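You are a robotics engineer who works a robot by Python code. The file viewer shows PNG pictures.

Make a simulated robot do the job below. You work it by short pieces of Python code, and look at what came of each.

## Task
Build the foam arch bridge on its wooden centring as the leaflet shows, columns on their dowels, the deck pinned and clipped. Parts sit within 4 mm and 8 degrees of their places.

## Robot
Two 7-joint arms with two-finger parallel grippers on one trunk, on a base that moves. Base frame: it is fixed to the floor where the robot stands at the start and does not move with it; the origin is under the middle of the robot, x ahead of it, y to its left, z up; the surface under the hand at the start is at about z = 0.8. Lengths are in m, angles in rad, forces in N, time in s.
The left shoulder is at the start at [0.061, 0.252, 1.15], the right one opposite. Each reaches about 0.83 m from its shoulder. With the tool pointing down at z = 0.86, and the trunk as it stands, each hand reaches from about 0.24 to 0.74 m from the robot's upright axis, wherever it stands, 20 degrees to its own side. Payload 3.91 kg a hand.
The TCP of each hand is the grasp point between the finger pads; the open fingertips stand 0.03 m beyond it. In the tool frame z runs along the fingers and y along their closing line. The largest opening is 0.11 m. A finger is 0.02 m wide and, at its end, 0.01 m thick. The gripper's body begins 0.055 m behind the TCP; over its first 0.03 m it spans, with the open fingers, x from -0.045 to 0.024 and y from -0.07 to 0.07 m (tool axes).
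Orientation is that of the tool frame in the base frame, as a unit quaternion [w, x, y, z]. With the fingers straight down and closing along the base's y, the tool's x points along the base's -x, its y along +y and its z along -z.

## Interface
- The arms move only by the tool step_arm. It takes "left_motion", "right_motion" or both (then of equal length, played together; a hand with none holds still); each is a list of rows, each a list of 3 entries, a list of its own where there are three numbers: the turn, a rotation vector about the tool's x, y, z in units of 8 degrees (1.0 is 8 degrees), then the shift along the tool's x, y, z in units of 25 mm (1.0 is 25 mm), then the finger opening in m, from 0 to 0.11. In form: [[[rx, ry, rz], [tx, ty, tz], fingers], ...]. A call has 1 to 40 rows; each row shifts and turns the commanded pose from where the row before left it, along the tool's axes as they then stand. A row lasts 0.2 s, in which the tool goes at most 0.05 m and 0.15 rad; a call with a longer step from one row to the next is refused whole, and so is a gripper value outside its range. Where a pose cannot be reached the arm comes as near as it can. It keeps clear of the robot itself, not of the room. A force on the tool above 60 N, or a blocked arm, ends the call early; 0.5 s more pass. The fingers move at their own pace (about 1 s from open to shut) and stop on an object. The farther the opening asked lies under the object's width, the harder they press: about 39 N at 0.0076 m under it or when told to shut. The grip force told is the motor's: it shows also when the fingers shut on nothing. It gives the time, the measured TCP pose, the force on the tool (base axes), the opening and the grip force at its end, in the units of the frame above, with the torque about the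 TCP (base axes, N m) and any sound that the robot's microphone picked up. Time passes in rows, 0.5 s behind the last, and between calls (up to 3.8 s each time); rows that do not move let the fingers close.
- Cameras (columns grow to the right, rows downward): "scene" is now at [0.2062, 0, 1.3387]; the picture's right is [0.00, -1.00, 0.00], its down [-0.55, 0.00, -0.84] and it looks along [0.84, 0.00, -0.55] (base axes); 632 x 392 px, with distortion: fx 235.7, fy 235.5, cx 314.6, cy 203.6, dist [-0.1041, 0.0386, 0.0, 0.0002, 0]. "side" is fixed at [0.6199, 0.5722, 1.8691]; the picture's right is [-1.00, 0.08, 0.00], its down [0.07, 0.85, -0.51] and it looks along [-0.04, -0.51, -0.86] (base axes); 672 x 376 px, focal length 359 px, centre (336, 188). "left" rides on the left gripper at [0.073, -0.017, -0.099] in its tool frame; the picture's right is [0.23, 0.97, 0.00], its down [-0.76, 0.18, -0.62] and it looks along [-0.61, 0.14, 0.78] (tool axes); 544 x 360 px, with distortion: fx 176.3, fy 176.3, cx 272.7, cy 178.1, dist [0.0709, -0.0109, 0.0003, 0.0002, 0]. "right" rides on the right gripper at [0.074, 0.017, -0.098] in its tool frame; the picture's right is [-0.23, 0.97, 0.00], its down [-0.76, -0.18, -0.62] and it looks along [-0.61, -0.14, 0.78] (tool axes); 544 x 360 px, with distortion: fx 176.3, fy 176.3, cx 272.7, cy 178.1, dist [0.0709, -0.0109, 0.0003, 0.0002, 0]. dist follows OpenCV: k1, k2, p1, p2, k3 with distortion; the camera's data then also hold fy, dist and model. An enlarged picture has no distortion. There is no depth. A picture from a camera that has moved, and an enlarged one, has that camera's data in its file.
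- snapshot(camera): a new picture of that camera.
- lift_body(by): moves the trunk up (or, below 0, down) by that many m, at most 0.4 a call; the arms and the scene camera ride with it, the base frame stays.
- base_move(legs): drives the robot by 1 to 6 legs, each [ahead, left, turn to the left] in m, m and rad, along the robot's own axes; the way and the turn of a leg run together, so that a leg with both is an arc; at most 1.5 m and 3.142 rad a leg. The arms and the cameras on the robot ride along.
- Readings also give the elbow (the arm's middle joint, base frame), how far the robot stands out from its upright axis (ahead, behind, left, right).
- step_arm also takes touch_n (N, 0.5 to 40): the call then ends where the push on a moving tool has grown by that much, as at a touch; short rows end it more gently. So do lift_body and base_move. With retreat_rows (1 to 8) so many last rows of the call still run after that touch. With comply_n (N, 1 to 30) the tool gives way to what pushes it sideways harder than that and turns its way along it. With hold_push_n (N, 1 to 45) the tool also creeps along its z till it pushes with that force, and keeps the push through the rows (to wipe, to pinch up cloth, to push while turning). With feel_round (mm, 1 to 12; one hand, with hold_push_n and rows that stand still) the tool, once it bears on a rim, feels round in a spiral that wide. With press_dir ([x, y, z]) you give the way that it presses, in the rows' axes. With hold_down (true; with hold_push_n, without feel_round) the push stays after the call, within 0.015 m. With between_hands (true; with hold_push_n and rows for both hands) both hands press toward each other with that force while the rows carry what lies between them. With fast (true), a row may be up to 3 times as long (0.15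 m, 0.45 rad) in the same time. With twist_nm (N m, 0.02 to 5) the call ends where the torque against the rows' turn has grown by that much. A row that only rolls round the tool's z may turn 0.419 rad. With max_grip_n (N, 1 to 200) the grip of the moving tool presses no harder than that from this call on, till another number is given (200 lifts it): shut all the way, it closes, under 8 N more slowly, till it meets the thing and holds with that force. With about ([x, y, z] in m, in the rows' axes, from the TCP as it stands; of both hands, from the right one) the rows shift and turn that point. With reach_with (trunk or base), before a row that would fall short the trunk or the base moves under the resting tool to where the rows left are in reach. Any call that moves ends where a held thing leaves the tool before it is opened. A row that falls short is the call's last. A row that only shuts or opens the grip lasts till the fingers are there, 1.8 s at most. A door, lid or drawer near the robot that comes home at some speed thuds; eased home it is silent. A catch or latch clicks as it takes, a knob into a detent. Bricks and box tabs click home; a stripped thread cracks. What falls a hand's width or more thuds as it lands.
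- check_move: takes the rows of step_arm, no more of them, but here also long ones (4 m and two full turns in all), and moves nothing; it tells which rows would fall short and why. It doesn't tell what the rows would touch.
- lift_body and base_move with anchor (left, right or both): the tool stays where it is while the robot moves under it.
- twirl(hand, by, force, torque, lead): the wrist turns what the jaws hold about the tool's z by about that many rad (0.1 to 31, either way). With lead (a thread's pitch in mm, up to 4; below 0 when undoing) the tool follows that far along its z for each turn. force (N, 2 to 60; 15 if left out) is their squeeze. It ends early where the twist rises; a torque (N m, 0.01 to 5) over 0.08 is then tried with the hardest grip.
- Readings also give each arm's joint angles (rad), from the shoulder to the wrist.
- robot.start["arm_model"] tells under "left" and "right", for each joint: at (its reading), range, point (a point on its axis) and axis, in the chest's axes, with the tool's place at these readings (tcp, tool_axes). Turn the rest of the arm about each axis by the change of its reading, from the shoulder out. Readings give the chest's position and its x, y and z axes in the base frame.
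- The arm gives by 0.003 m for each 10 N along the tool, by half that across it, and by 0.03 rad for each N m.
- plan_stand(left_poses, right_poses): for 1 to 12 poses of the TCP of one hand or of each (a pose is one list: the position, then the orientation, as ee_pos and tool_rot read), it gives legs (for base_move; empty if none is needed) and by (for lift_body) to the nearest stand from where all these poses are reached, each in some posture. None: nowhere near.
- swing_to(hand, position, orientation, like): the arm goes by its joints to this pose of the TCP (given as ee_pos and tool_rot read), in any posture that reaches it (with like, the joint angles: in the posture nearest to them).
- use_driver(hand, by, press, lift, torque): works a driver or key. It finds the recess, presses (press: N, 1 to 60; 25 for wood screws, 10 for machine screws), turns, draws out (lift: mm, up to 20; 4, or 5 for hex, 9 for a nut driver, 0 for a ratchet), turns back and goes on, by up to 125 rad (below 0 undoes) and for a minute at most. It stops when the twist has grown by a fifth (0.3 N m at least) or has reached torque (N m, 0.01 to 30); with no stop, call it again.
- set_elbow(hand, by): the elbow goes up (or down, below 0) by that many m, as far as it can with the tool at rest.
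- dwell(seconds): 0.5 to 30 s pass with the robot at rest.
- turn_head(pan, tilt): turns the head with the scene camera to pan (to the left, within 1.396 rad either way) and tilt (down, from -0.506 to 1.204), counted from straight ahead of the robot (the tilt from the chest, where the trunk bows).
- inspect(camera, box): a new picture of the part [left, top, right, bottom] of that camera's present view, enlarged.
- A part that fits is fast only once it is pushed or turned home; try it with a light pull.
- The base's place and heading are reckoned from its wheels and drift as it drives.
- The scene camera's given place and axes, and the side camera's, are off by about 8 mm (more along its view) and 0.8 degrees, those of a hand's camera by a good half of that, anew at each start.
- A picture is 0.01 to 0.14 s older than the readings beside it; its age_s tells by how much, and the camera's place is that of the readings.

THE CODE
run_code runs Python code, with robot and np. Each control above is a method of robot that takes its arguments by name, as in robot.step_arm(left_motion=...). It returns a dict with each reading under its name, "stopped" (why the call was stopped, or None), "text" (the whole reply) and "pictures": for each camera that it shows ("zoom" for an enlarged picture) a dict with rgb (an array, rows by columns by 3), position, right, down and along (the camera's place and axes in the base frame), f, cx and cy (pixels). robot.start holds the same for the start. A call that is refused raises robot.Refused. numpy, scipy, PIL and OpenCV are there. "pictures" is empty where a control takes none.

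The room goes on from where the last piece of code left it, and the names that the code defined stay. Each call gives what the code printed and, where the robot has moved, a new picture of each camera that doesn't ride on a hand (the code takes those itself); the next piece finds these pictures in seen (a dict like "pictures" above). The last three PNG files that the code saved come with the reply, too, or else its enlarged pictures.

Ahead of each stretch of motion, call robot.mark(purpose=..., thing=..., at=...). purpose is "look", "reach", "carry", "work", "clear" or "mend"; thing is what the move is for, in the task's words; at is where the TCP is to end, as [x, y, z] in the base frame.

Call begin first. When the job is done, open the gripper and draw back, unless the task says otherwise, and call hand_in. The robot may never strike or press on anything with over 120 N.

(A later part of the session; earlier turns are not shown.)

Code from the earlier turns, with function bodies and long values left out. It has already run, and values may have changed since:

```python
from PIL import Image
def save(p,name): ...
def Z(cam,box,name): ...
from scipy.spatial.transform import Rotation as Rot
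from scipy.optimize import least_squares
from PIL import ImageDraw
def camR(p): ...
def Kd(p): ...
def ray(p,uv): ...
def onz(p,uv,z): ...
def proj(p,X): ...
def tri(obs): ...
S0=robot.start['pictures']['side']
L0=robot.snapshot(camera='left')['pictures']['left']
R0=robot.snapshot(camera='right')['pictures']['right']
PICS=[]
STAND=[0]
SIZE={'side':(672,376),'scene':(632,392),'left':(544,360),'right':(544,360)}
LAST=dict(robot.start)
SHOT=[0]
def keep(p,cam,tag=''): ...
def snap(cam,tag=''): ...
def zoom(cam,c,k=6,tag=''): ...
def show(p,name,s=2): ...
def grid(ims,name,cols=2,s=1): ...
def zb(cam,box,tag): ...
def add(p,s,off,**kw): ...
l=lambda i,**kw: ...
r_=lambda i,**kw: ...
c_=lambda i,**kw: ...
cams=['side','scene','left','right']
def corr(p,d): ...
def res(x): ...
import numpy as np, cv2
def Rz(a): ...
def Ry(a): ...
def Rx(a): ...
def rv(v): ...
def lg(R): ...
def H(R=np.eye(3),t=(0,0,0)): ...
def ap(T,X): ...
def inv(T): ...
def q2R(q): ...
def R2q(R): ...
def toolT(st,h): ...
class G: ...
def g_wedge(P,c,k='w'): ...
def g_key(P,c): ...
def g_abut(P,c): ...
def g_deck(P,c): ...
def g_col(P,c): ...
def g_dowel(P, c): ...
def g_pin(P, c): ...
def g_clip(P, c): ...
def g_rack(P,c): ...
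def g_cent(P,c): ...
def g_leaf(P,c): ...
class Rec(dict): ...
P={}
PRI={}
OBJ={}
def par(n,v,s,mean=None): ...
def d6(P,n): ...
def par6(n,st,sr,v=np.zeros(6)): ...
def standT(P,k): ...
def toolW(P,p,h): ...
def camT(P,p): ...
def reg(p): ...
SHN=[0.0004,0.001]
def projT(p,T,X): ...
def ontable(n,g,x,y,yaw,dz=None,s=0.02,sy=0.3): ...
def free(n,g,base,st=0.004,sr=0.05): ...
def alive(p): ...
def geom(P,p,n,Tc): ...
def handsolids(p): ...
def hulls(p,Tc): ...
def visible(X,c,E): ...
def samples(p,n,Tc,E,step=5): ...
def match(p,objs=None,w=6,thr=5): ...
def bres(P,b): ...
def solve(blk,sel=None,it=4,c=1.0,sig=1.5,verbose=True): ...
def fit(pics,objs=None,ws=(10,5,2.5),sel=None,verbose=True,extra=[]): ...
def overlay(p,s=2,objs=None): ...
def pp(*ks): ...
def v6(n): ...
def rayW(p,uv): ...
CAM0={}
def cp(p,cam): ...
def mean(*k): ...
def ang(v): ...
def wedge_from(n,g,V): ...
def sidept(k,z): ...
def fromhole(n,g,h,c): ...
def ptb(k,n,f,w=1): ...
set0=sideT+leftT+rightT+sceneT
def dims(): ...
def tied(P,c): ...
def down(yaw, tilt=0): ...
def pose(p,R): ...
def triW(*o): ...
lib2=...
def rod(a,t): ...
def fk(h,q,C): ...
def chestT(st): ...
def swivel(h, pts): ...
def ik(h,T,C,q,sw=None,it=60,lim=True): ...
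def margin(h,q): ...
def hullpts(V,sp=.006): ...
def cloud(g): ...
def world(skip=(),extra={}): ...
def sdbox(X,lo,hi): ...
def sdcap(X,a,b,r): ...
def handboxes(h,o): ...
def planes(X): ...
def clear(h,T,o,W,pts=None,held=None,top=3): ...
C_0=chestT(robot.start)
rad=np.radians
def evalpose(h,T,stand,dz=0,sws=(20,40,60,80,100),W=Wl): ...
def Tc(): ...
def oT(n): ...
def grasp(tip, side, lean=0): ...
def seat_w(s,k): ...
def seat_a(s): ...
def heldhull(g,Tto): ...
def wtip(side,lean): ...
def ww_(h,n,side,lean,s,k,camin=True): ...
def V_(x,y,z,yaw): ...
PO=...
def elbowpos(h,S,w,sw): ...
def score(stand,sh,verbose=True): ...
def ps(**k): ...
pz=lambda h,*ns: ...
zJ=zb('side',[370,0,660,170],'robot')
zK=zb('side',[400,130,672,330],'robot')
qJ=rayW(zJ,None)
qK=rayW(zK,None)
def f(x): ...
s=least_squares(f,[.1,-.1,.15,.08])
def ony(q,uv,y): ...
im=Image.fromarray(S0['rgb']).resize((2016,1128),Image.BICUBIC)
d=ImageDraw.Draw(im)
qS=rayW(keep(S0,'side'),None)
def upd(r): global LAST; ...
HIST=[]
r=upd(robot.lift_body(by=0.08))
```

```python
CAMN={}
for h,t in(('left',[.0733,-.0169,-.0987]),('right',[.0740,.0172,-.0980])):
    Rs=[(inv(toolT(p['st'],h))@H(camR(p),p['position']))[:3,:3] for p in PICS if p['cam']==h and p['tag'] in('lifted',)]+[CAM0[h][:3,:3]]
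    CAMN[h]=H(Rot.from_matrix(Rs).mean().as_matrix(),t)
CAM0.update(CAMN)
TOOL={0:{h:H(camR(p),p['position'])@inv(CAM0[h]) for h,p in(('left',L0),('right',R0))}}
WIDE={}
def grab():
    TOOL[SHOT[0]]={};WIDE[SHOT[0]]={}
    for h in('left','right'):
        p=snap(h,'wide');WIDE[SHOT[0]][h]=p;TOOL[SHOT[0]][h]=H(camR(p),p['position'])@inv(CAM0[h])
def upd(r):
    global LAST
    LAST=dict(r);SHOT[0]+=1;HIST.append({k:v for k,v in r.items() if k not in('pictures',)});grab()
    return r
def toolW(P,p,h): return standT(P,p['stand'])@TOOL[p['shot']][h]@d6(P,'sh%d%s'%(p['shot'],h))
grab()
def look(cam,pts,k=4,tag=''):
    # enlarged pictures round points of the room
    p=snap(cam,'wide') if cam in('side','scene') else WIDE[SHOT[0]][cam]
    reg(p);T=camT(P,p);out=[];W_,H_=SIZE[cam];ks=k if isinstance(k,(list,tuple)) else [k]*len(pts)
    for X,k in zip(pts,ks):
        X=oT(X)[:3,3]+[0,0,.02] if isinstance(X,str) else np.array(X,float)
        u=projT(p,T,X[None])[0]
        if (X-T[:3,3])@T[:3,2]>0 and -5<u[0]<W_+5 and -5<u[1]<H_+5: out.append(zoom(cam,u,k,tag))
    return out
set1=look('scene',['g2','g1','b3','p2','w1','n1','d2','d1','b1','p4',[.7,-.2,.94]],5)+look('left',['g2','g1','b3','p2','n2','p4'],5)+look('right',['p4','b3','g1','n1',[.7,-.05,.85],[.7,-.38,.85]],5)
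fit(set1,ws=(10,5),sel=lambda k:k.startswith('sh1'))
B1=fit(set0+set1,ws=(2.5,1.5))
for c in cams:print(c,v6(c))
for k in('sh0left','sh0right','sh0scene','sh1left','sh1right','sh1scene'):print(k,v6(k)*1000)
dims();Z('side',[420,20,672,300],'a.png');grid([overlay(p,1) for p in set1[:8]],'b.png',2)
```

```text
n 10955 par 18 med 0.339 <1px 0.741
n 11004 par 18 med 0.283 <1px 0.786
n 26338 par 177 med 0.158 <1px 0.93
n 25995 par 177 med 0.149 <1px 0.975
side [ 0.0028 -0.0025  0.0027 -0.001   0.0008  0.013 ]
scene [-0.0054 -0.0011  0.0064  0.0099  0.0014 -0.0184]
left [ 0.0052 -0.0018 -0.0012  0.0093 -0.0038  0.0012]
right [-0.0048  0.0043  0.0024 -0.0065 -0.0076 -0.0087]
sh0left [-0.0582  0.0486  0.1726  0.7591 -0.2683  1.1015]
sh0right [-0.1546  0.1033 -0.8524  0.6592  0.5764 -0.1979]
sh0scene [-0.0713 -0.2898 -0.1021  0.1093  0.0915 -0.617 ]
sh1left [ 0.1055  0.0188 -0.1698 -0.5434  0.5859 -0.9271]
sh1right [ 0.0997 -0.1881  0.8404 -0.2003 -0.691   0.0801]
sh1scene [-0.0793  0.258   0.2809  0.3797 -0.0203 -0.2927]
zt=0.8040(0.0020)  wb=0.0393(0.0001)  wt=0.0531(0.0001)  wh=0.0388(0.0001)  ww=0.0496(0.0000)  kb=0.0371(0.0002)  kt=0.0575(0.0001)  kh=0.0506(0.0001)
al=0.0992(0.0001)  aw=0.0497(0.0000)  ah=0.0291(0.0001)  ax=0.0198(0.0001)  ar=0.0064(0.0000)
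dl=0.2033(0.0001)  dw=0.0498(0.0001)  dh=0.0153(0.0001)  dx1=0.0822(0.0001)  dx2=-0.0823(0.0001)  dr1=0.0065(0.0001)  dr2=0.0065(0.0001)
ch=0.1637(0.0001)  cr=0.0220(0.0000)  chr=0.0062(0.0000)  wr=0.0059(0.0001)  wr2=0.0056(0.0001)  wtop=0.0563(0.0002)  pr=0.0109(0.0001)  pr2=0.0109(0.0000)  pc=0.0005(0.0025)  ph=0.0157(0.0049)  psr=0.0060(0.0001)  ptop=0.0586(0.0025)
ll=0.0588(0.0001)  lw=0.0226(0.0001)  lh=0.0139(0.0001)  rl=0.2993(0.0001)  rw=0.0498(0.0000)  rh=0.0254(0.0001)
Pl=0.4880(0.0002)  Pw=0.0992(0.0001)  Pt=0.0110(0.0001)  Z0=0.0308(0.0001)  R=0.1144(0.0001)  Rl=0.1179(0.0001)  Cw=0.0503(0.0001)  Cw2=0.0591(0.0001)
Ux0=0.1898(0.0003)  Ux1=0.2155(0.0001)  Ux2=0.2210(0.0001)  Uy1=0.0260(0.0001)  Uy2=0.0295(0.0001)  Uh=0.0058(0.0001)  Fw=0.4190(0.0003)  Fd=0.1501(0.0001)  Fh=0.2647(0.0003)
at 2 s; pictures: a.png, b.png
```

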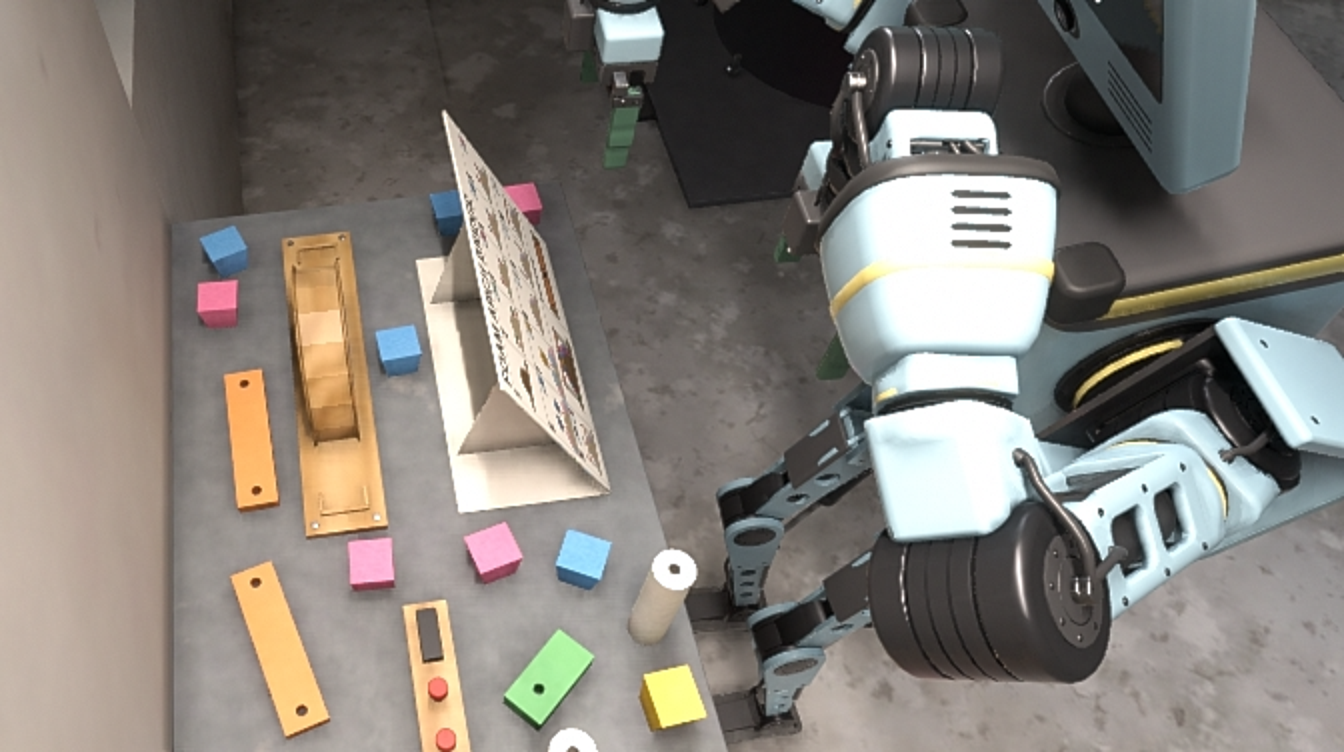

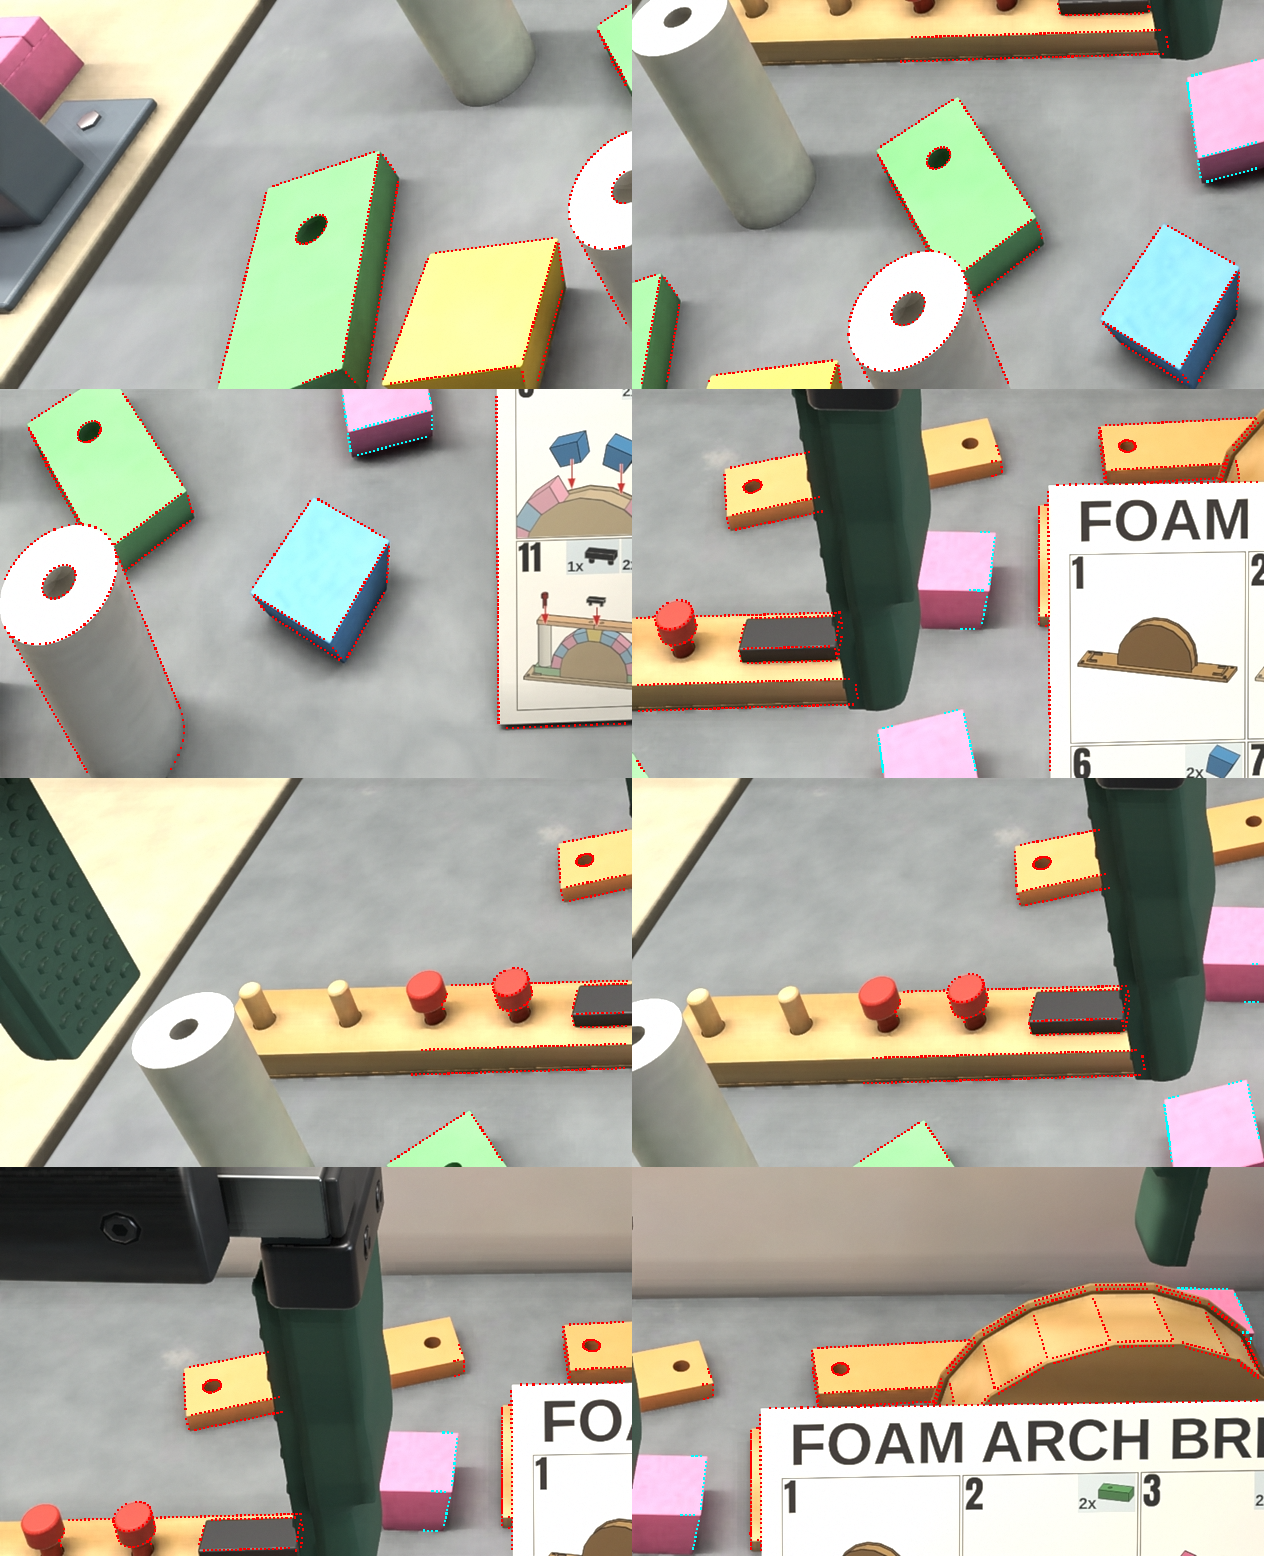

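```python
for k in['Fw','Fd','Fh','leaf.x','leaf.y']: PRI[k]=(P[k],.004)
PRI['leaf.a']=(P['leaf.a'],.02)
SHN[:]=[.0006,.0012]
for k in list(PRI):
    if k.startswith('sh') and 'scene' not in k: PRI[k]=(0,SHN[0] if k[-1] in '012' else SHN[1])
def avgT(A,B): return H(A[:3,:3]@rv(lg(A[:3,:3].T@B[:3,:3])/2),(A[:3,3]+B[:3,3])/2)
for s_,st_ in((0,robot.start),(1,LAST)):
    for h in('left','right'): TOOL[s_][h]=avgT(TOOL[s_][h],toolT(st_,h))
def grab():
    TOOL[SHOT[0]]={};WIDE[SHOT[0]]={}
    for h in('left','right'):
        p=snap(h,'wide');WIDE[SHOT[0]][h]=p;TOOL[SHOT[0]][h]=avgT(H(camR(p),p['position'])@inv(CAM0[h]),toolT(LAST,h))
B1=fit(set0+set1,ws=(4,2,1.5));dims()
def drawhand(p,h,s=2):
    im=Image.fromarray(p['rgb']);im=im.resize((int(im.width*s),int(im.height*s)),Image.BICUBIC);d=ImageDraw.Draw(im);reg(p);T=toolW(P,p,h);Tc_=camT(P,p)
    for k,(lo,hi) in handboxes(h,p['st'][h+'_opening']).items():
        g=G();g.box(lo[0],hi[0],lo[1],hi[1],lo[2],hi[2])
        for a,b in zip(g.A,g.B):
            X=ap(T,np.linspace(a,b,8))
            if ((X-Tc_[:3,3])@Tc_[:3,2]).min()<.01: continue
            d.line([tuple(u) for u in (projT(p,Tc_,X)+.5)*s],fill='red')
    return im
drawhand(zb('scene',[350,70,560,235],'hand'),'right').save('a.png');drawhand(zb('side',[375,0,450,90],'hand'),'right').save('b.png');drawhand(WIDE[1]['left'],'left').save('c.png')
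```

```text
n 26311 par 183 med 0.173 <1px 0.926
n 26105 par 183 med 0.151 <1px 0.962
n 25983 par 183 med 0.148 <1px 0.974
zt=0.8024(0.0021)  wb=0.0395(0.0001)  wt=0.0533(0.0001)  wh=0.0391(0.0001)  ww=0.0497(0.0001)  kb=0.0371(0.0002)  kt=0.0577(0.0001)  kh=0.0509(0.0001)
al=0.0994(0.0001)  aw=0.0498(0.0000)  ah=0.0293(0.0001)  ax=0.0198(0.0001)  ar=0.0064(0.0000)
dl=0.2039(0.0002)  dw=0.0499(0.0001)  dh=0.0153(0.0001)  dx1=0.0825(0.0001)  dx2=-0.0825(0.0002)  dr1=0.0065(0.0001)  dr2=0.0066(0.0001)
ch=0.1644(0.0002)  cr=0.0220(0.0000)  chr=0.0062(0.0000)  wr=0.0060(0.0001)  wr2=0.0057(0.0001)  wtop=0.0567(0.0002)  pr=0.0109(0.0001)  pr2=0.0109(0.0000)  pc=0.0004(0.0025)  ph=0.0157(0.0049)  psr=0.0061(0.0001)  ptop=0.0588(0.0025)
ll=0.0594(0.0002)  lw=0.0231(0.0001)  lh=0.0132(0.0001)  rl=0.3000(0.0002)  rw=0.0499(0.0000)  rh=0.0255(0.0001)
Pl=0.4895(0.0004)  Pw=0.0995(0.0001)  Pt=0.0112(0.0001)  Z0=0.0309(0.0001)  R=0.1148(0.0001)  Rl=0.1181(0.0001)  Cw=0.0503(0.0001)  Cw2=0.0594(0.0001)
Ux0=0.1904(0.0003)  Ux1=0.2161(0.0002)  Ux2=0.2217(0.0002)  Uy1=0.0261(0.0001)  Uy2=0.0296(0.0001)  Uh=0.0058(0.0001)  Fw=0.4202(0.0003)  Fd=0.1510(0.0001)  Fh=0.2658(0.0002)
at 2 s; pictures: a.png, b.png, c.png
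```

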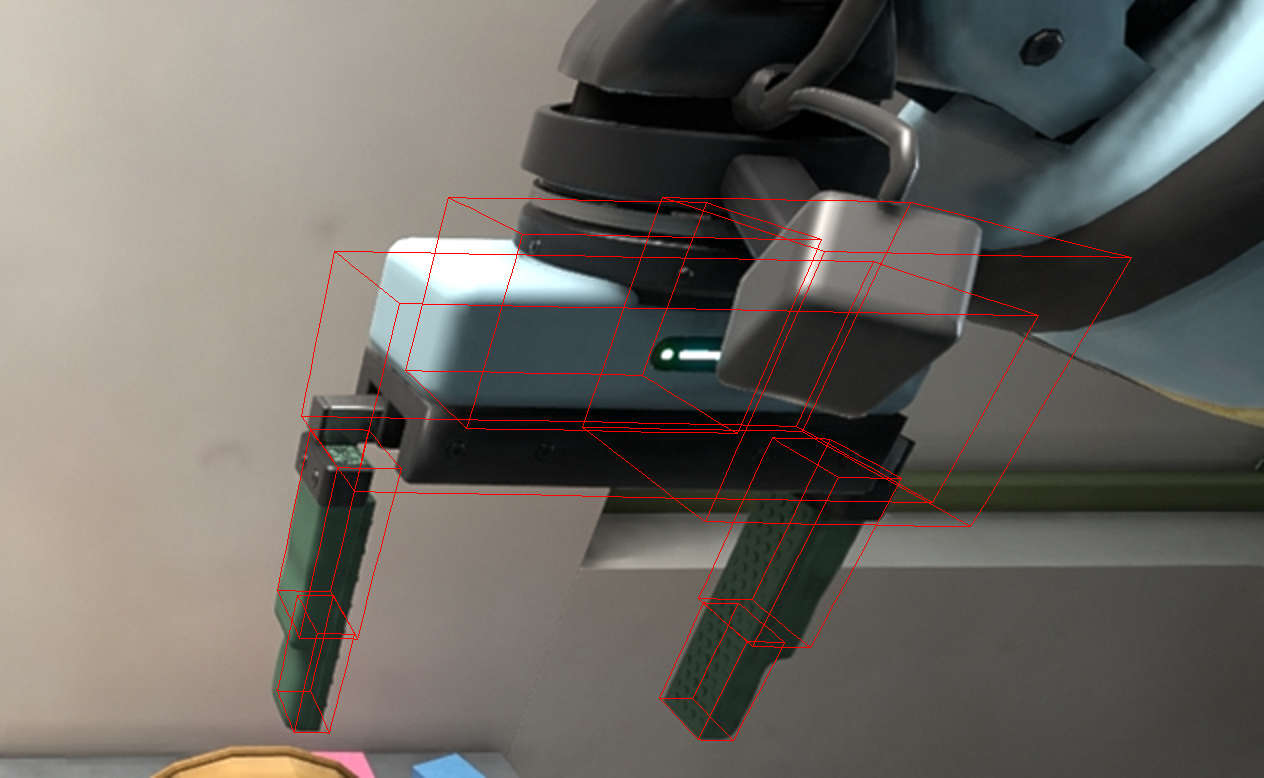

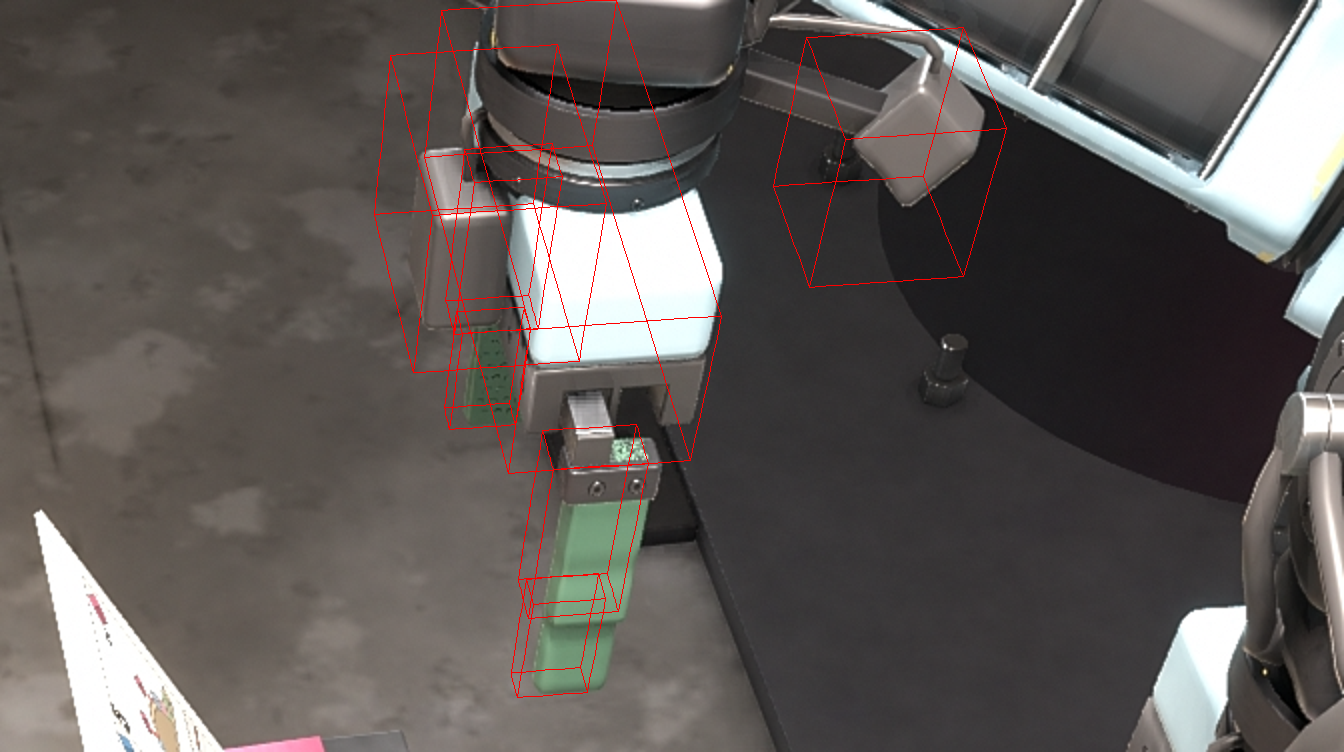

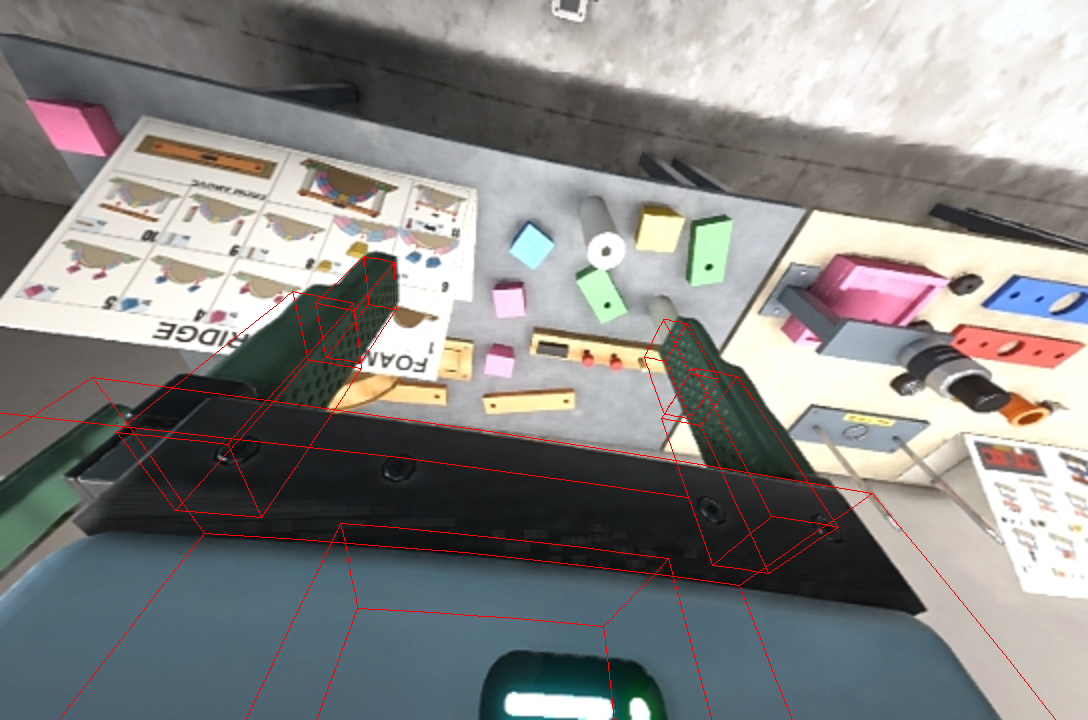

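```python
def handboxes(h,o):
    cy=-.019 if h=='left' else .019;o=o/2
    B={'body':((-.025,-.061,-.10),(.025,.061,-.055)),'back':((-.046,-.025,-.11),(0,.025,-.062)),'cam':((.061,cy-.019,-.127),(.098,cy+.019,-.09))}
    for s in(-1,1):
        B['tip%d'%s]=((-.0105,min(s*o,s*(o+.014)),-.005),(.0105,max(s*o,s*(o+.014)),.03))
        B['fin%d'%s]=((-.013,min(s*o,s*(o+.018)),-.056),(.013,max(s*o,s*(o+.018)),-.003))
    return B
src=lib2[lib2.index('def clear('):].replace("'wrist':(w,w,.062)","'wrist':(w,w,.058)").replace("fore=(w+(pts[3]-w)*.15,pts[3],.062),elbow=(pts[3],pts[3],.085)","fore=(w+(pts[3]-w)*.33,w+(pts[3]-w)*.45,.07),fore2=(w,pts[3],.055),elbow=(pts[3],pts[3],.078)")
exec(src)
C_1=chestT(LAST)
G_=grasp((.003,0,.005),-1,-8)
PO=[x for x in PO if x[1] not in('g1','g2','aL','aR') and not(x[0]=='right' and x[1]=='d1')]
PO=[('left','g1',oT('g1')@G_),('left','g2',oT('g2')@G_),('left','aL',seat_a(1)@G_),('left','aR',seat_a(-1)@G_)]+PO
for h,n,T_ in PO[:4]: print(n,clear(h,T_,.068,world(skip=(n,)),top=4))
W=world();Wl={k:W[k] for k in('leaf','cent')}
def scan(stand,names=None):
    C=H(Rz(stand[2]),[stand[0],stand[1],0])@C_1
    for h,n,T_ in PO:
        if names and n not in names: continue
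        o=[];q=np.array([1.6,.5,-1.6,1.3,1.5,-1.3,0] if h=='left' else [1.6,.5,-1.6,1.3,-1.5,1.3,0])
        for sw in(120,100,80,65,50,35):
            q2,e=ik(h,T_,C,q,rad(sw),lim=False)
            if e>1e-3: o.append('   x    ');continue
            q2[6]=(q2[6]+np.pi)%(2*np.pi)-np.pi;q=q2
            F,pts,_=fk(h,q,C);c=[x for x in clear(h,T_,.06,Wl,pts,top=50) if x[1] in('fore','fore2','elbow','upper')][0][0];m=margin(h,q)
            o.append('%3d %s'%(min(c,99),'ok  ' if m.min()>.08 else 'J%d  '%(m.argmin()+1)))
            if sw==65:q65=q.copy()
        print('%-5s %-6s'%(h,n),'|'.join(o),np.round(q65,1))
for st_ in[(.245,-.29,rad(-6))]:
    print(st_);scan(st_)
for st_ in[(.235,-.29,rad(-15)),(.22,-.27,rad(-25))]:
    print(st_);scan(st_,['g1','aL','aR','w1','w2','wR','nR','c1','c2','d1','d2'])
```

```text
g1 [(4, 'tip-1', 'table'), (22, 'body', 'c2'), (33, 'back', 'c2'), (34, 'flange', 'c2')]
g2 [(4, 'tip-1', 'table'), (25, 'fin-1', 'key'), (29, 'body', 'c2'), (29, 'back', 'c2')]
aL [(4, 'tip-1', 'cent'), (15, 'tip-1', 'table'), (21, 'cam', 'cent'), (33, 'tip-1', 'd1')]
aR [(4, 'tip-1', 'cent'), (15, 'tip-1', 'table'), (21, 'cam', 'cent'), (49, 'body', 'cent')]
(0.245, -0.29, np.float64(-0.10471975511965978))
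left  g1      99 ok  | 99 ok  | 99 ok  | 99 J1  | 99 J1  | 99 J1   [-1.3  1.3  0.8  1.9  1.4 -1.   0.9]
left  g2      99 ok  | 99 ok  | 99 ok  | 99 J1  | 99 J1  | 99 J1   [-1.2  1.   0.9  1.5  1.5 -1.1 -0. ]
left  aL      22 ok  | 35 ok  | 52 ok  | 66 ok  | 77 J3  | 87 J3   [ 1.8  1.  -2.2  1.8  1.5 -0.8  2.6]
left  aR     -32 ok  |  6 ok  | 43 ok  | 67 ok  | 77 ok  | 76 J3   [ 1.7 -0.2 -2.1  1.1  1.7 -1.2 -0.2]
left  p2      99 ok  | 99 ok  | 99 ok  | 99 ok  | 99 J3  | 99 J3   [ 1.5  1.3 -1.9  1.6  2.  -0.8 -1.5]
left  s+1_1   67 ok  | 79 ok  | 86 ok  | 90 ok  | 93 J5  | 95 J5   [ 1.5  1.1 -2.   1.6  2.8 -0.7  1.2]
left  b2     -27 ok  | -3 ok  | 20 ok  | 29 ok  | 34 ok  | 33 J3   [ 1.8  0.4 -2.2  2.   1.3 -1.   1.9]
left  s+1_2   61 ok  | 73 ok  | 83 ok  | 89 J5  | 94 J5  | 97 J5   [ 1.7  1.2 -2.1  1.7  2.9 -0.7  1.2]
left  p3      19 ok  | 19 ok  | 19 ok  | 19 ok  | 19 ok  | 19 ok   [ 0.   1.6 -0.6  2.3  1.  -1.   1.3]
left  s+1_3   31 ok  | 57 ok  | 80 ok  | 94 ok  | 99 J3  | 99 J5   [ 2.1  1.  -2.3  1.9  2.3 -0.6  2. ]
left  b3      56 ok  | 56 J7  | 56 J7  | 56 J1  | 56 J1  | 56 J1   [-1.2  1.1  0.6  2.4  0.8 -1.1 -2.8]
left  s+1_4   36 ok  | 80 ok  | 99 ok  | 99 ok  | 99 J3  | 99 J3   [ 2.1  0.8 -2.2  2.   1.8 -0.8  2.7]
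right p4      99 J4  | 99 J4  | 99 J4  | 99 J7  | 99 J3  | 99 J3   [ 1.6  0.9 -2.4  2.4 -2.5  0.7 -3.1]
right s-1_1   99 ok  | 99 ok  | 99 ok  | 99 ok  | 99 ok  | 99 J3   [ 1.6  0.4 -2.1  1.4 -0.2  0.6 -1.8]
right b4      36 ok  | 36 ok  | 36 ok  | 36 ok  | 36 ok  | 36 J3   [ 1.8  0.4 -2.2  1.9 -1.5  1.1  1.2]
right s-1_2   99 ok  | 99 ok  | 99 ok  | 99 ok  | 99 ok  | 99 J3   [ 1.8  0.4 -2.1  1.5 -0.8  0.5 -1.1]
right p1      38 ok  | 51 ok  | 51 ok  | 51 ok  | 51 ok  | 51 J3   [ 1.6 -0.2 -2.1  0.8 -1.6  0.9  1. ]
right s-1_3   99 ok  | 99 ok  | 99 ok  | 99 ok  | 99 ok  | 99 J3   [ 1.8  0.4 -2.1  1.5 -0.1  0.5 -1.8]
right b1      96 ok  | 96 ok  | 96 ok  | 96 ok  | 96 ok  | 96 J3   [ 1.7  0.2 -2.1  1.1 -1.6  0.7  0.5]
right s-1_4   78 ok  | 97 ok  | 99 ok  | 99 ok  | 99 ok  | 99 J3   [ 1.9  0.2 -2.1  1.5 -0.8  0.6 -0.9]
left  key     99 ok  | 99 ok  | 99 J1  | 99 J1  | 99 J1  | 99 J1   [-1.4  0.8  0.9  2.   1.2 -1.  -1.6]
left  sK      -1 J6  | 63 ok  | 99 ok  | 99 ok  | 99 ok  | 99 J3   [ 2.1  0.5 -2.1  1.8  1.8 -1.2 -0.2]
left  w1      99 ok  | 99 ok  | 99 ok  | 99 ok  | 99 J1  | 99 J1   [-1.   1.5  0.7  1.4  1.7 -1.  -0.1]
left  w2      99 ok  | 99 ok  | 99 ok  | 99 ok  | 99 ok  | 99 ok   [-0.1  1.5 -0.2  1.1  1.8 -1.1 -0.4]
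left  wL      17 ok  | 38 ok  | 62 ok  | 78 ok  | 91 J3  | 99 J3   [ 1.9  0.9 -2.2  1.9  1.5 -1.  -0.2]
left  wR     -21 ok  | 22 ok  | 63 ok  | 90 ok  | 97 ok  | 96 J3   [ 1.8 -0.1 -2.1  1.2  1.8 -1.1  2.4]
left  nR      68 J6  | 99 ok  | 99 ok  | 99 ok  | 99 ok  | 99 ok   [ 2.1  0.  -1.9  1.3  2.  -1.4  1.3]
left  c1      99 J4  | 99 J4  | 99 J1  | 99 J1  | 99 J1  | 99 J1   [-1.6  0.7  1.2  2.5  1.3 -1.1  0.1]
left  c2      99 ok  | 99 ok  | 99 J1  | 99 J1  | 99 J1  | 99 J1   [-1.7  1.1  1.5  1.7  1.7 -1.1 -0.2]
left  d2      68 ok  | 68 ok  | 68 ok  | 68 ok  | 68 ok  | 68 J3   [ 1.6  1.  -1.9  1.2  1.7 -1.  -1. ]
left  d1     -36 ok  |  5 ok  | 44 ok  | 49 ok  | 49 ok  | 49 J3   [ 1.7  0.5 -2.1  1.2  1.7 -1.  -0.6]
(0.235, -0.29, np.float64(-0.2617993877991494))
left  g1      99 ok  | 99 ok  | 99 ok  | 99 J1  | 99 J1  | 99 J1   [-1.3  1.   0.9  1.9  1.4 -1.   0.8]
left  aL      23 ok  | 37 ok  | 56 ok  | 70 ok  | 83 J3  | 93 J3   [ 1.8  1.2 -2.2  1.9  1.4 -0.8  2.6]
left  aR     -26 ok  | 16 ok  | 54 ok  | 79 ok  | 94 ok  | 92 J3   [ 1.7  0.1 -2.1  1.2  1.7 -1.2 -0.1]
left  w1      99 ok  | 99 ok  | 99 ok  | 99 J1  | 99 J1  | 99 J1   [-1.3  1.3  1.   1.4  1.7 -1.  -0.2]
left  w2      99 ok  | 99 ok  | 99 ok  | 99 J1  | 99 J1  | 99 J1   [-1.1  1.3  0.8  1.1  1.8 -1.1 -0.4]
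left  wR     -15 ok  | 30 ok  | 71 ok  | 97 ok  | 99 ok  | 99 J3   [ 1.8  0.1 -2.1  1.4  1.7 -1.1  2.5]
left  nR      66 J6  | 99 ok  | 99 ok  | 99 ok  | 99 ok  | 99 ok   [ 2.2  0.2 -1.9  1.5  2.  -1.4  1.4]
left  c1      99 J4  | 99 J4  | 99 J1  | 99 J1  | 99 J1  | 99 J1   [-1.6  0.4  1.1  2.5  1.3 -1.1  0. ]
left  c2      99 ok  | 99 ok  | 99 J1  | 99 J1  | 99 J1  | 99 J1   [-1.6  0.9  1.3  1.7  1.7 -1.1 -0.3]
left  d2      61 ok  | 68 ok  | 68 ok  | 68 ok  | 68 ok  | 68 J3   [ 1.5  1.3 -1.8  1.3  1.6 -1.  -1. ]
left  d1     -34 ok  | 10 ok  | 49 ok  | 49 ok  | 49 ok  | 49 J3   [ 1.7  0.8 -2.1  1.4  1.6 -1.  -0.5]
(0.22, -0.27, np.float64(-0.4363323129985824))
left  g1      99 ok  | 99 ok  | 99 J1  | 99 J1  | 99 J1  | 99 J1   [-1.3  0.8  0.9  1.9  1.4 -1.   0.8]
left  aL      27 ok  | 42 ok  | 62 ok  | 77 ok  | 89 J3  | 99 J3   [ 1.8  1.4 -2.2  2.   1.3 -0.8  2.7]
left  aR     -17 ok  | 24 ok  | 61 ok  | 83 ok  | 97 ok  | 99 J3   [ 1.7  0.2 -2.1  1.3  1.6 -1.1  0. ]
left  w1      99 ok  | 99 ok  | 99 ok  | 99 J1  | 99 J1  | 99 J1   [-1.3  1.   1.   1.5  1.6 -1.  -0.2]
left  w2      99 ok  | 99 ok  | 99 ok  | 99 J1  | 99 J1  | 99 J1   [-1.2  1.1  0.9  1.2  1.7 -1.1 -0.4]
left  wR      -7 ok  | 37 ok  | 76 ok  | 99 ok  | 99 ok  | 99 J3   [ 1.8  0.3 -2.1  1.5  1.7 -1.   2.6]
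left  nR      68 J6  | 99 ok  | 99 ok  | 99 ok  | 99 ok  | 99 ok   [ 2.2  0.4 -2.   1.6  2.  -1.3  1.5]
left  c1      99 J4  | 99 J4  | 99 J1  | 99 J1  | 99 J1  | 99 J1   [-1.6  0.1  1.1  2.5  1.3 -1.1 -0.1]
left  c2      99 ok  | 99 ok  | 99 J1  | 99 J1  | 99 J1  | 99 J1   [-1.6  0.7  1.2  1.8  1.7 -1.1 -0.3]
left  d2      58 ok  | 68 ok  | 68 ok  | 68 ok  | 68 J3  | 68 J3   [ 0.6  1.5 -1.   1.4  1.6 -1.  -0.9]
left  d1     -28 ok  | 17 ok  | 49 ok  | 49 ok  | 49 ok  | 49 J3   [ 1.7  1.  -2.1  1.5  1.5 -1.  -0.5]
at 2 s; pictures: none, as the robot has not moved
```

```python
lib4=r'''
def now(h):
    p=WIDE[SHOT[0]][h];reg(p);return toolW(P,p,h)
def chestW(): return standT(P,STAND[0])@chestT(LAST)
def interp(A,B,t): return H(A[:3,:3]@rv(t*lg(A[:3,:3].T@B[:3,:3])),A[:3,3]*(1-t)+B[:3,3]*t)
def up(T,dz,dx=0,dy=0): return H(t=[dx,dy,dz])@T
def back(T,d): return T@H(t=[0,0,-d])
def dist(A,B): return np.linalg.norm(A[:3,3]-B[:3,3]),np.linalg.norm(lg(A[:3,:3].T@B[:3,:3]))
def path(T0,wps,v=.042,w=.135,r=.04,ease=True):
    K=[T0]+list(wps);rs=r if isinstance(r,(list,tuple)) else [r]*len(K);D=[K[0]];seg=[0.]
    def lin(A,B,s0,s1):
        n=int(max(dist(A,B)[0]/.003,dist(A,B)[1]/.01))+1
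        for t in np.arange(1,n+1)/n: D.append(interp(A,B,t));seg.append(s0+(s1-s0)*t)
    cur=K[0];sc=0
    for i in range(1,len(K)-1):
        fa=min(.5 if i>1 else .8,rs[i-1]/max(dist(K[i-1],K[i])[0],1e-6));fb=min(.5 if i<len(K)-2 else .8,rs[i-1]/max(dist(K[i],K[i+1])[0],1e-6))
        A=interp(K[i],K[i-1],fa);B=interp(K[i],K[i+1],fb);lin(cur,A,sc,i-fa)
        for t in np.arange(1,31)/30: D.append(interp(interp(A,K[i],t),interp(K[i],B,t),t));seg.append(i-fa+(fa+fb)*t)
        cur=B;sc=i+fb
    lin(cur,K[-1],sc,len(K)-1)
    c=np.r_[0,np.cumsum([max(d/v,a/w,1e-9) for d,a in(dist(D[i],D[i+1]) for i in range(len(D)-1))])]
    wt=[1.]*max(1,int(np.ceil(c[-1]-1e-6)))
    if ease and c[-1]>1.5: wt=[.5]+[1.]*max(0,int(np.ceil(c[-1]-1.45)))+[.65,.3]
    s=np.cumsum(wt)/np.sum(wt)*c[-1];out=[]
    for x in s:
        j=min(max(np.searchsorted(c,x)-1,0),len(D)-2);out.append(interp(D[j],D[j+1],min((x-c[j])/(c[j+1]-c[j]),1)))
    return out,np.interp(s,c,seg)
OPEN={'left':.11,'right':.11}
def rows(T0,Ts,op):
    out=[];A=T0;op=op if np.ndim(op) else [op]*len(Ts)
    for B,o in zip(Ts,op):
        d=inv(A)@B;out.append([(lg(d[:3,:3])/rad(8)).tolist(),(d[:3,3]/.025).tolist(),float(o)]);A=B
    return out
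HELD={'left':None,'right':None}
def inhand(h): return inv(now(h))@OBJ[HELD[h]]['T'](P,WIDE[SHOT[0]][h])
def sim(h,Ts,op,skip=(),q=None,C=None,held='auto',show=6,T0=None,extra={},every=0):
    q=np.array(LAST[h+'_joint angles']) if q is None else q;C=chestW() if C is None else C;Wd=world(skip,extra);worst={};op=op if np.ndim(op) else [op]*len(Ts)
    if isinstance(held,str): held=heldhull(OBJ[HELD[h]]['g'],inhand(h)) if HELD[h] else None
    A=now(h) if T0 is None else T0;mm=9;em=0;sws=[];dq=0
    for i,(B,o) in enumerate(zip(Ts,op)):
        q0=q
        for T in(interp(A,B,.5),B):
            q,e=ik(h,T,C,q);F,pts,_=fk(h,q,C);em=max(em,e);m=margin(h,q)
            if m.min()<mm: mm=m.min();mj=(m.argmin()+1,i)
            for d,k,n in clear(h,T,max(o,.0 if held is None else LAST[h+'_opening']),Wd,pts,held,top=8):
                kk=(k.rstrip('-1'),n)
                if kk not in worst or d<worst[kk][0]: worst[kk]=(d,i)
        A=B;sws.append(int(np.degrees(swivel(h,pts))));dq=max(dq,np.abs(q-q0).max())
        if every and i%every==0: print(i,np.round(q,2),sws[-1])
    print(h,len(Ts),'rows; ik err %.4f, limit margin %.2f (J%d row %d), max dq %.2f, swivel'%(em,mm,*mj,dq),sws[::max(1,len(sws)//6)],sws[-1],'q',np.round(q,2))
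    print('   ',', '.join('%s/%s %d@%d'%(*k,*v) for k,v in sorted(worst.items(),key=lambda x:x[1])[:show]))
    return q
def plan(h,wps,op=None,check=True,v=.042,w=.135,r=.04,ease=True,**k):
    T0=now(h);Ts,seg=path(T0,wps,v,w,r,ease);op=OPEN[h] if op is None else op
    ops=[op[min(int(np.ceil(s-1e-6))-1,len(op)-1) if s>1e-6 else 0] for s in seg] if np.ndim(op) else [op]*len(Ts)
    R_=rows(T0,Ts,ops)
    if check:
        sim(h,Ts,ops,**k)
        if len(R_)<=40: print('   ',robot.check_move(**{h+'_motion':R_})['text'])
    return dict(h=h,rows=R_,Ts=Ts,T=Ts[-1])
def report(r,hs):
    for h in hs:
        F,pts,_=fk(h,r[h+'_joint angles'],chestT(r))
        print(h,'t',r['t'],'at',np.round(now(h)[:3,3],4),'F',r[h+'_ft_force'],'M',r[h+'_moment'],'open',r[h+'_opening'],'grip',r[h+'_grip_force'],'q',np.round(r[h+'_joint angles'],2),'sw %.0f'%np.degrees(swivel(h,pts)))
    if r['stopped']: print('STOPPED:',r['stopped'])
    ex=[l for l in r['text'].split('\n') if not l.startswith(('t:','left_','right_','trunk','robot x','stands','chest','head'))]
    if ex: print(ex)
def run(*pl,**k):
    n=max(len(p['rows']) for p in pl)
    R_={p['h']:p['rows']+[[[0,0,0],[0,0,0],p['rows'][-1][2]]]*(n-len(p['rows'])) for p in pl}
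    for i in range(0,n,40):
        r=robot.step_arm(**{h+'_motion':x[i:i+40] for h,x in R_.items()},**k)
        if r['stopped']: break
    for h,x in R_.items(): OPEN[h]=x[-1][2]
    upd(r);report(r,R_)
    for p in pl:
        if 'T' in p: d=inv(p['T'])@now(p['h']);print('   off aim (tool mm, deg)',np.round(d[:3,3]*1000,1),np.round(np.degrees(lg(d[:3,:3])),2))
    return r
def mark(purpose,thing,T): robot.mark(purpose=purpose,thing=thing,at=[round(float(x),4) for x in (inv(standT(P,STAND[0]))@T)[:3,3]])
'''
open('lib4.py','w').write(lib4);exec(lib4)
Tg=oT('g2')@G_
pl=plan('left',[up(Tg,.22,-.02,-.03),up(Tg,.05)],op=.068,r=.1)
```

```text
left 14 rows; ik err 0.0000, limit margin 0.13 (J6 row 0), max dq 0.12, swivel [92, 97, 98, 96, 92, 86, 82] 81 q [ 1.39  1.24 -1.57  1.85  1.45 -1.31  1.01]
    tip/key 25@13, tip/g2 26@13, back/c2 31@13, body/c2 31@13, flange/c2 46@13, fin/c2 48@13
    every row is in reach
at 2 s; pictures: scene, side
```

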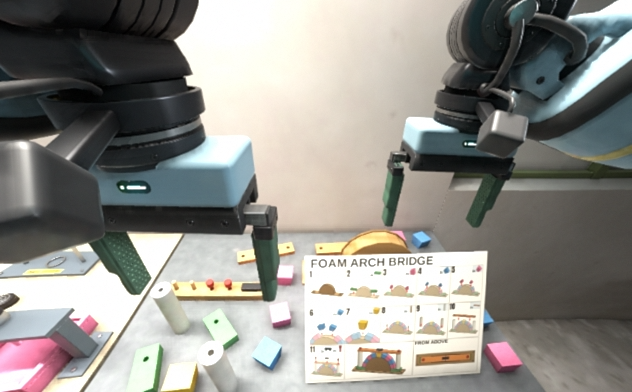

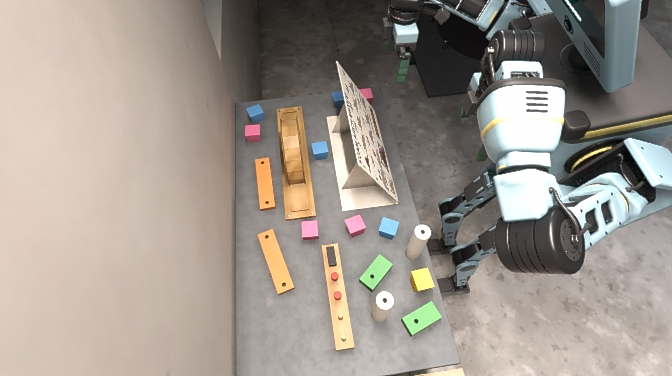

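```python
mark('reach','green abutment block',Tg)
pl=plan('left',[up(Tg,.22,-.02,-.03),up(Tg,.07)],op=.068,r=.1,check=False)
r=run(pl);print(r['chest position'])
set2=look('left',['g2','key','c2','g1','w1',oT('c2')[:3,3]+[0,0,.15]],[2.2,3,3,3,4,2.5])+look('scene',['g2','g1','p2','d1','b1','p4'],5)
fit(set2,ws=(25,12,5),sel=lambda k:k.startswith('sh2'));print(v6('sh2left')*1000)
grid([overlay(p,1.2) for p in set2[:4]],'a.png');show(WIDE[2]['left'],'b.png')
```

```text
left t 4.7 at [0.3728 0.3957 0.9081] F [0.8, -0.8, 0.9] M [0.0, 0.0, 0.01] open 0.0684 grip 0.0 q [ 1.52  1.25 -1.67  1.86  1.5  -1.32  1.01] sw 80
["left joints allow a turn about the tool's z of: [4.014, -1.92]"]
   off aim (tool mm, deg) [-0.1  1.  -1. ] [ 0.04  0.31 -0.05]
[0.0025, 0.0002, 1.2435]
n 4501 par 12 med 0.267 <1px 0.786
n 4504 par 12 med 0.218 <1px 0.836
n 4505 par 12 med 0.185 <1px 0.887
[-1.0978  1.7348 -0.391  -0.572  -0.2118  0.2622]
at 5 s; pictures: scene, side, a.png, b.png
```

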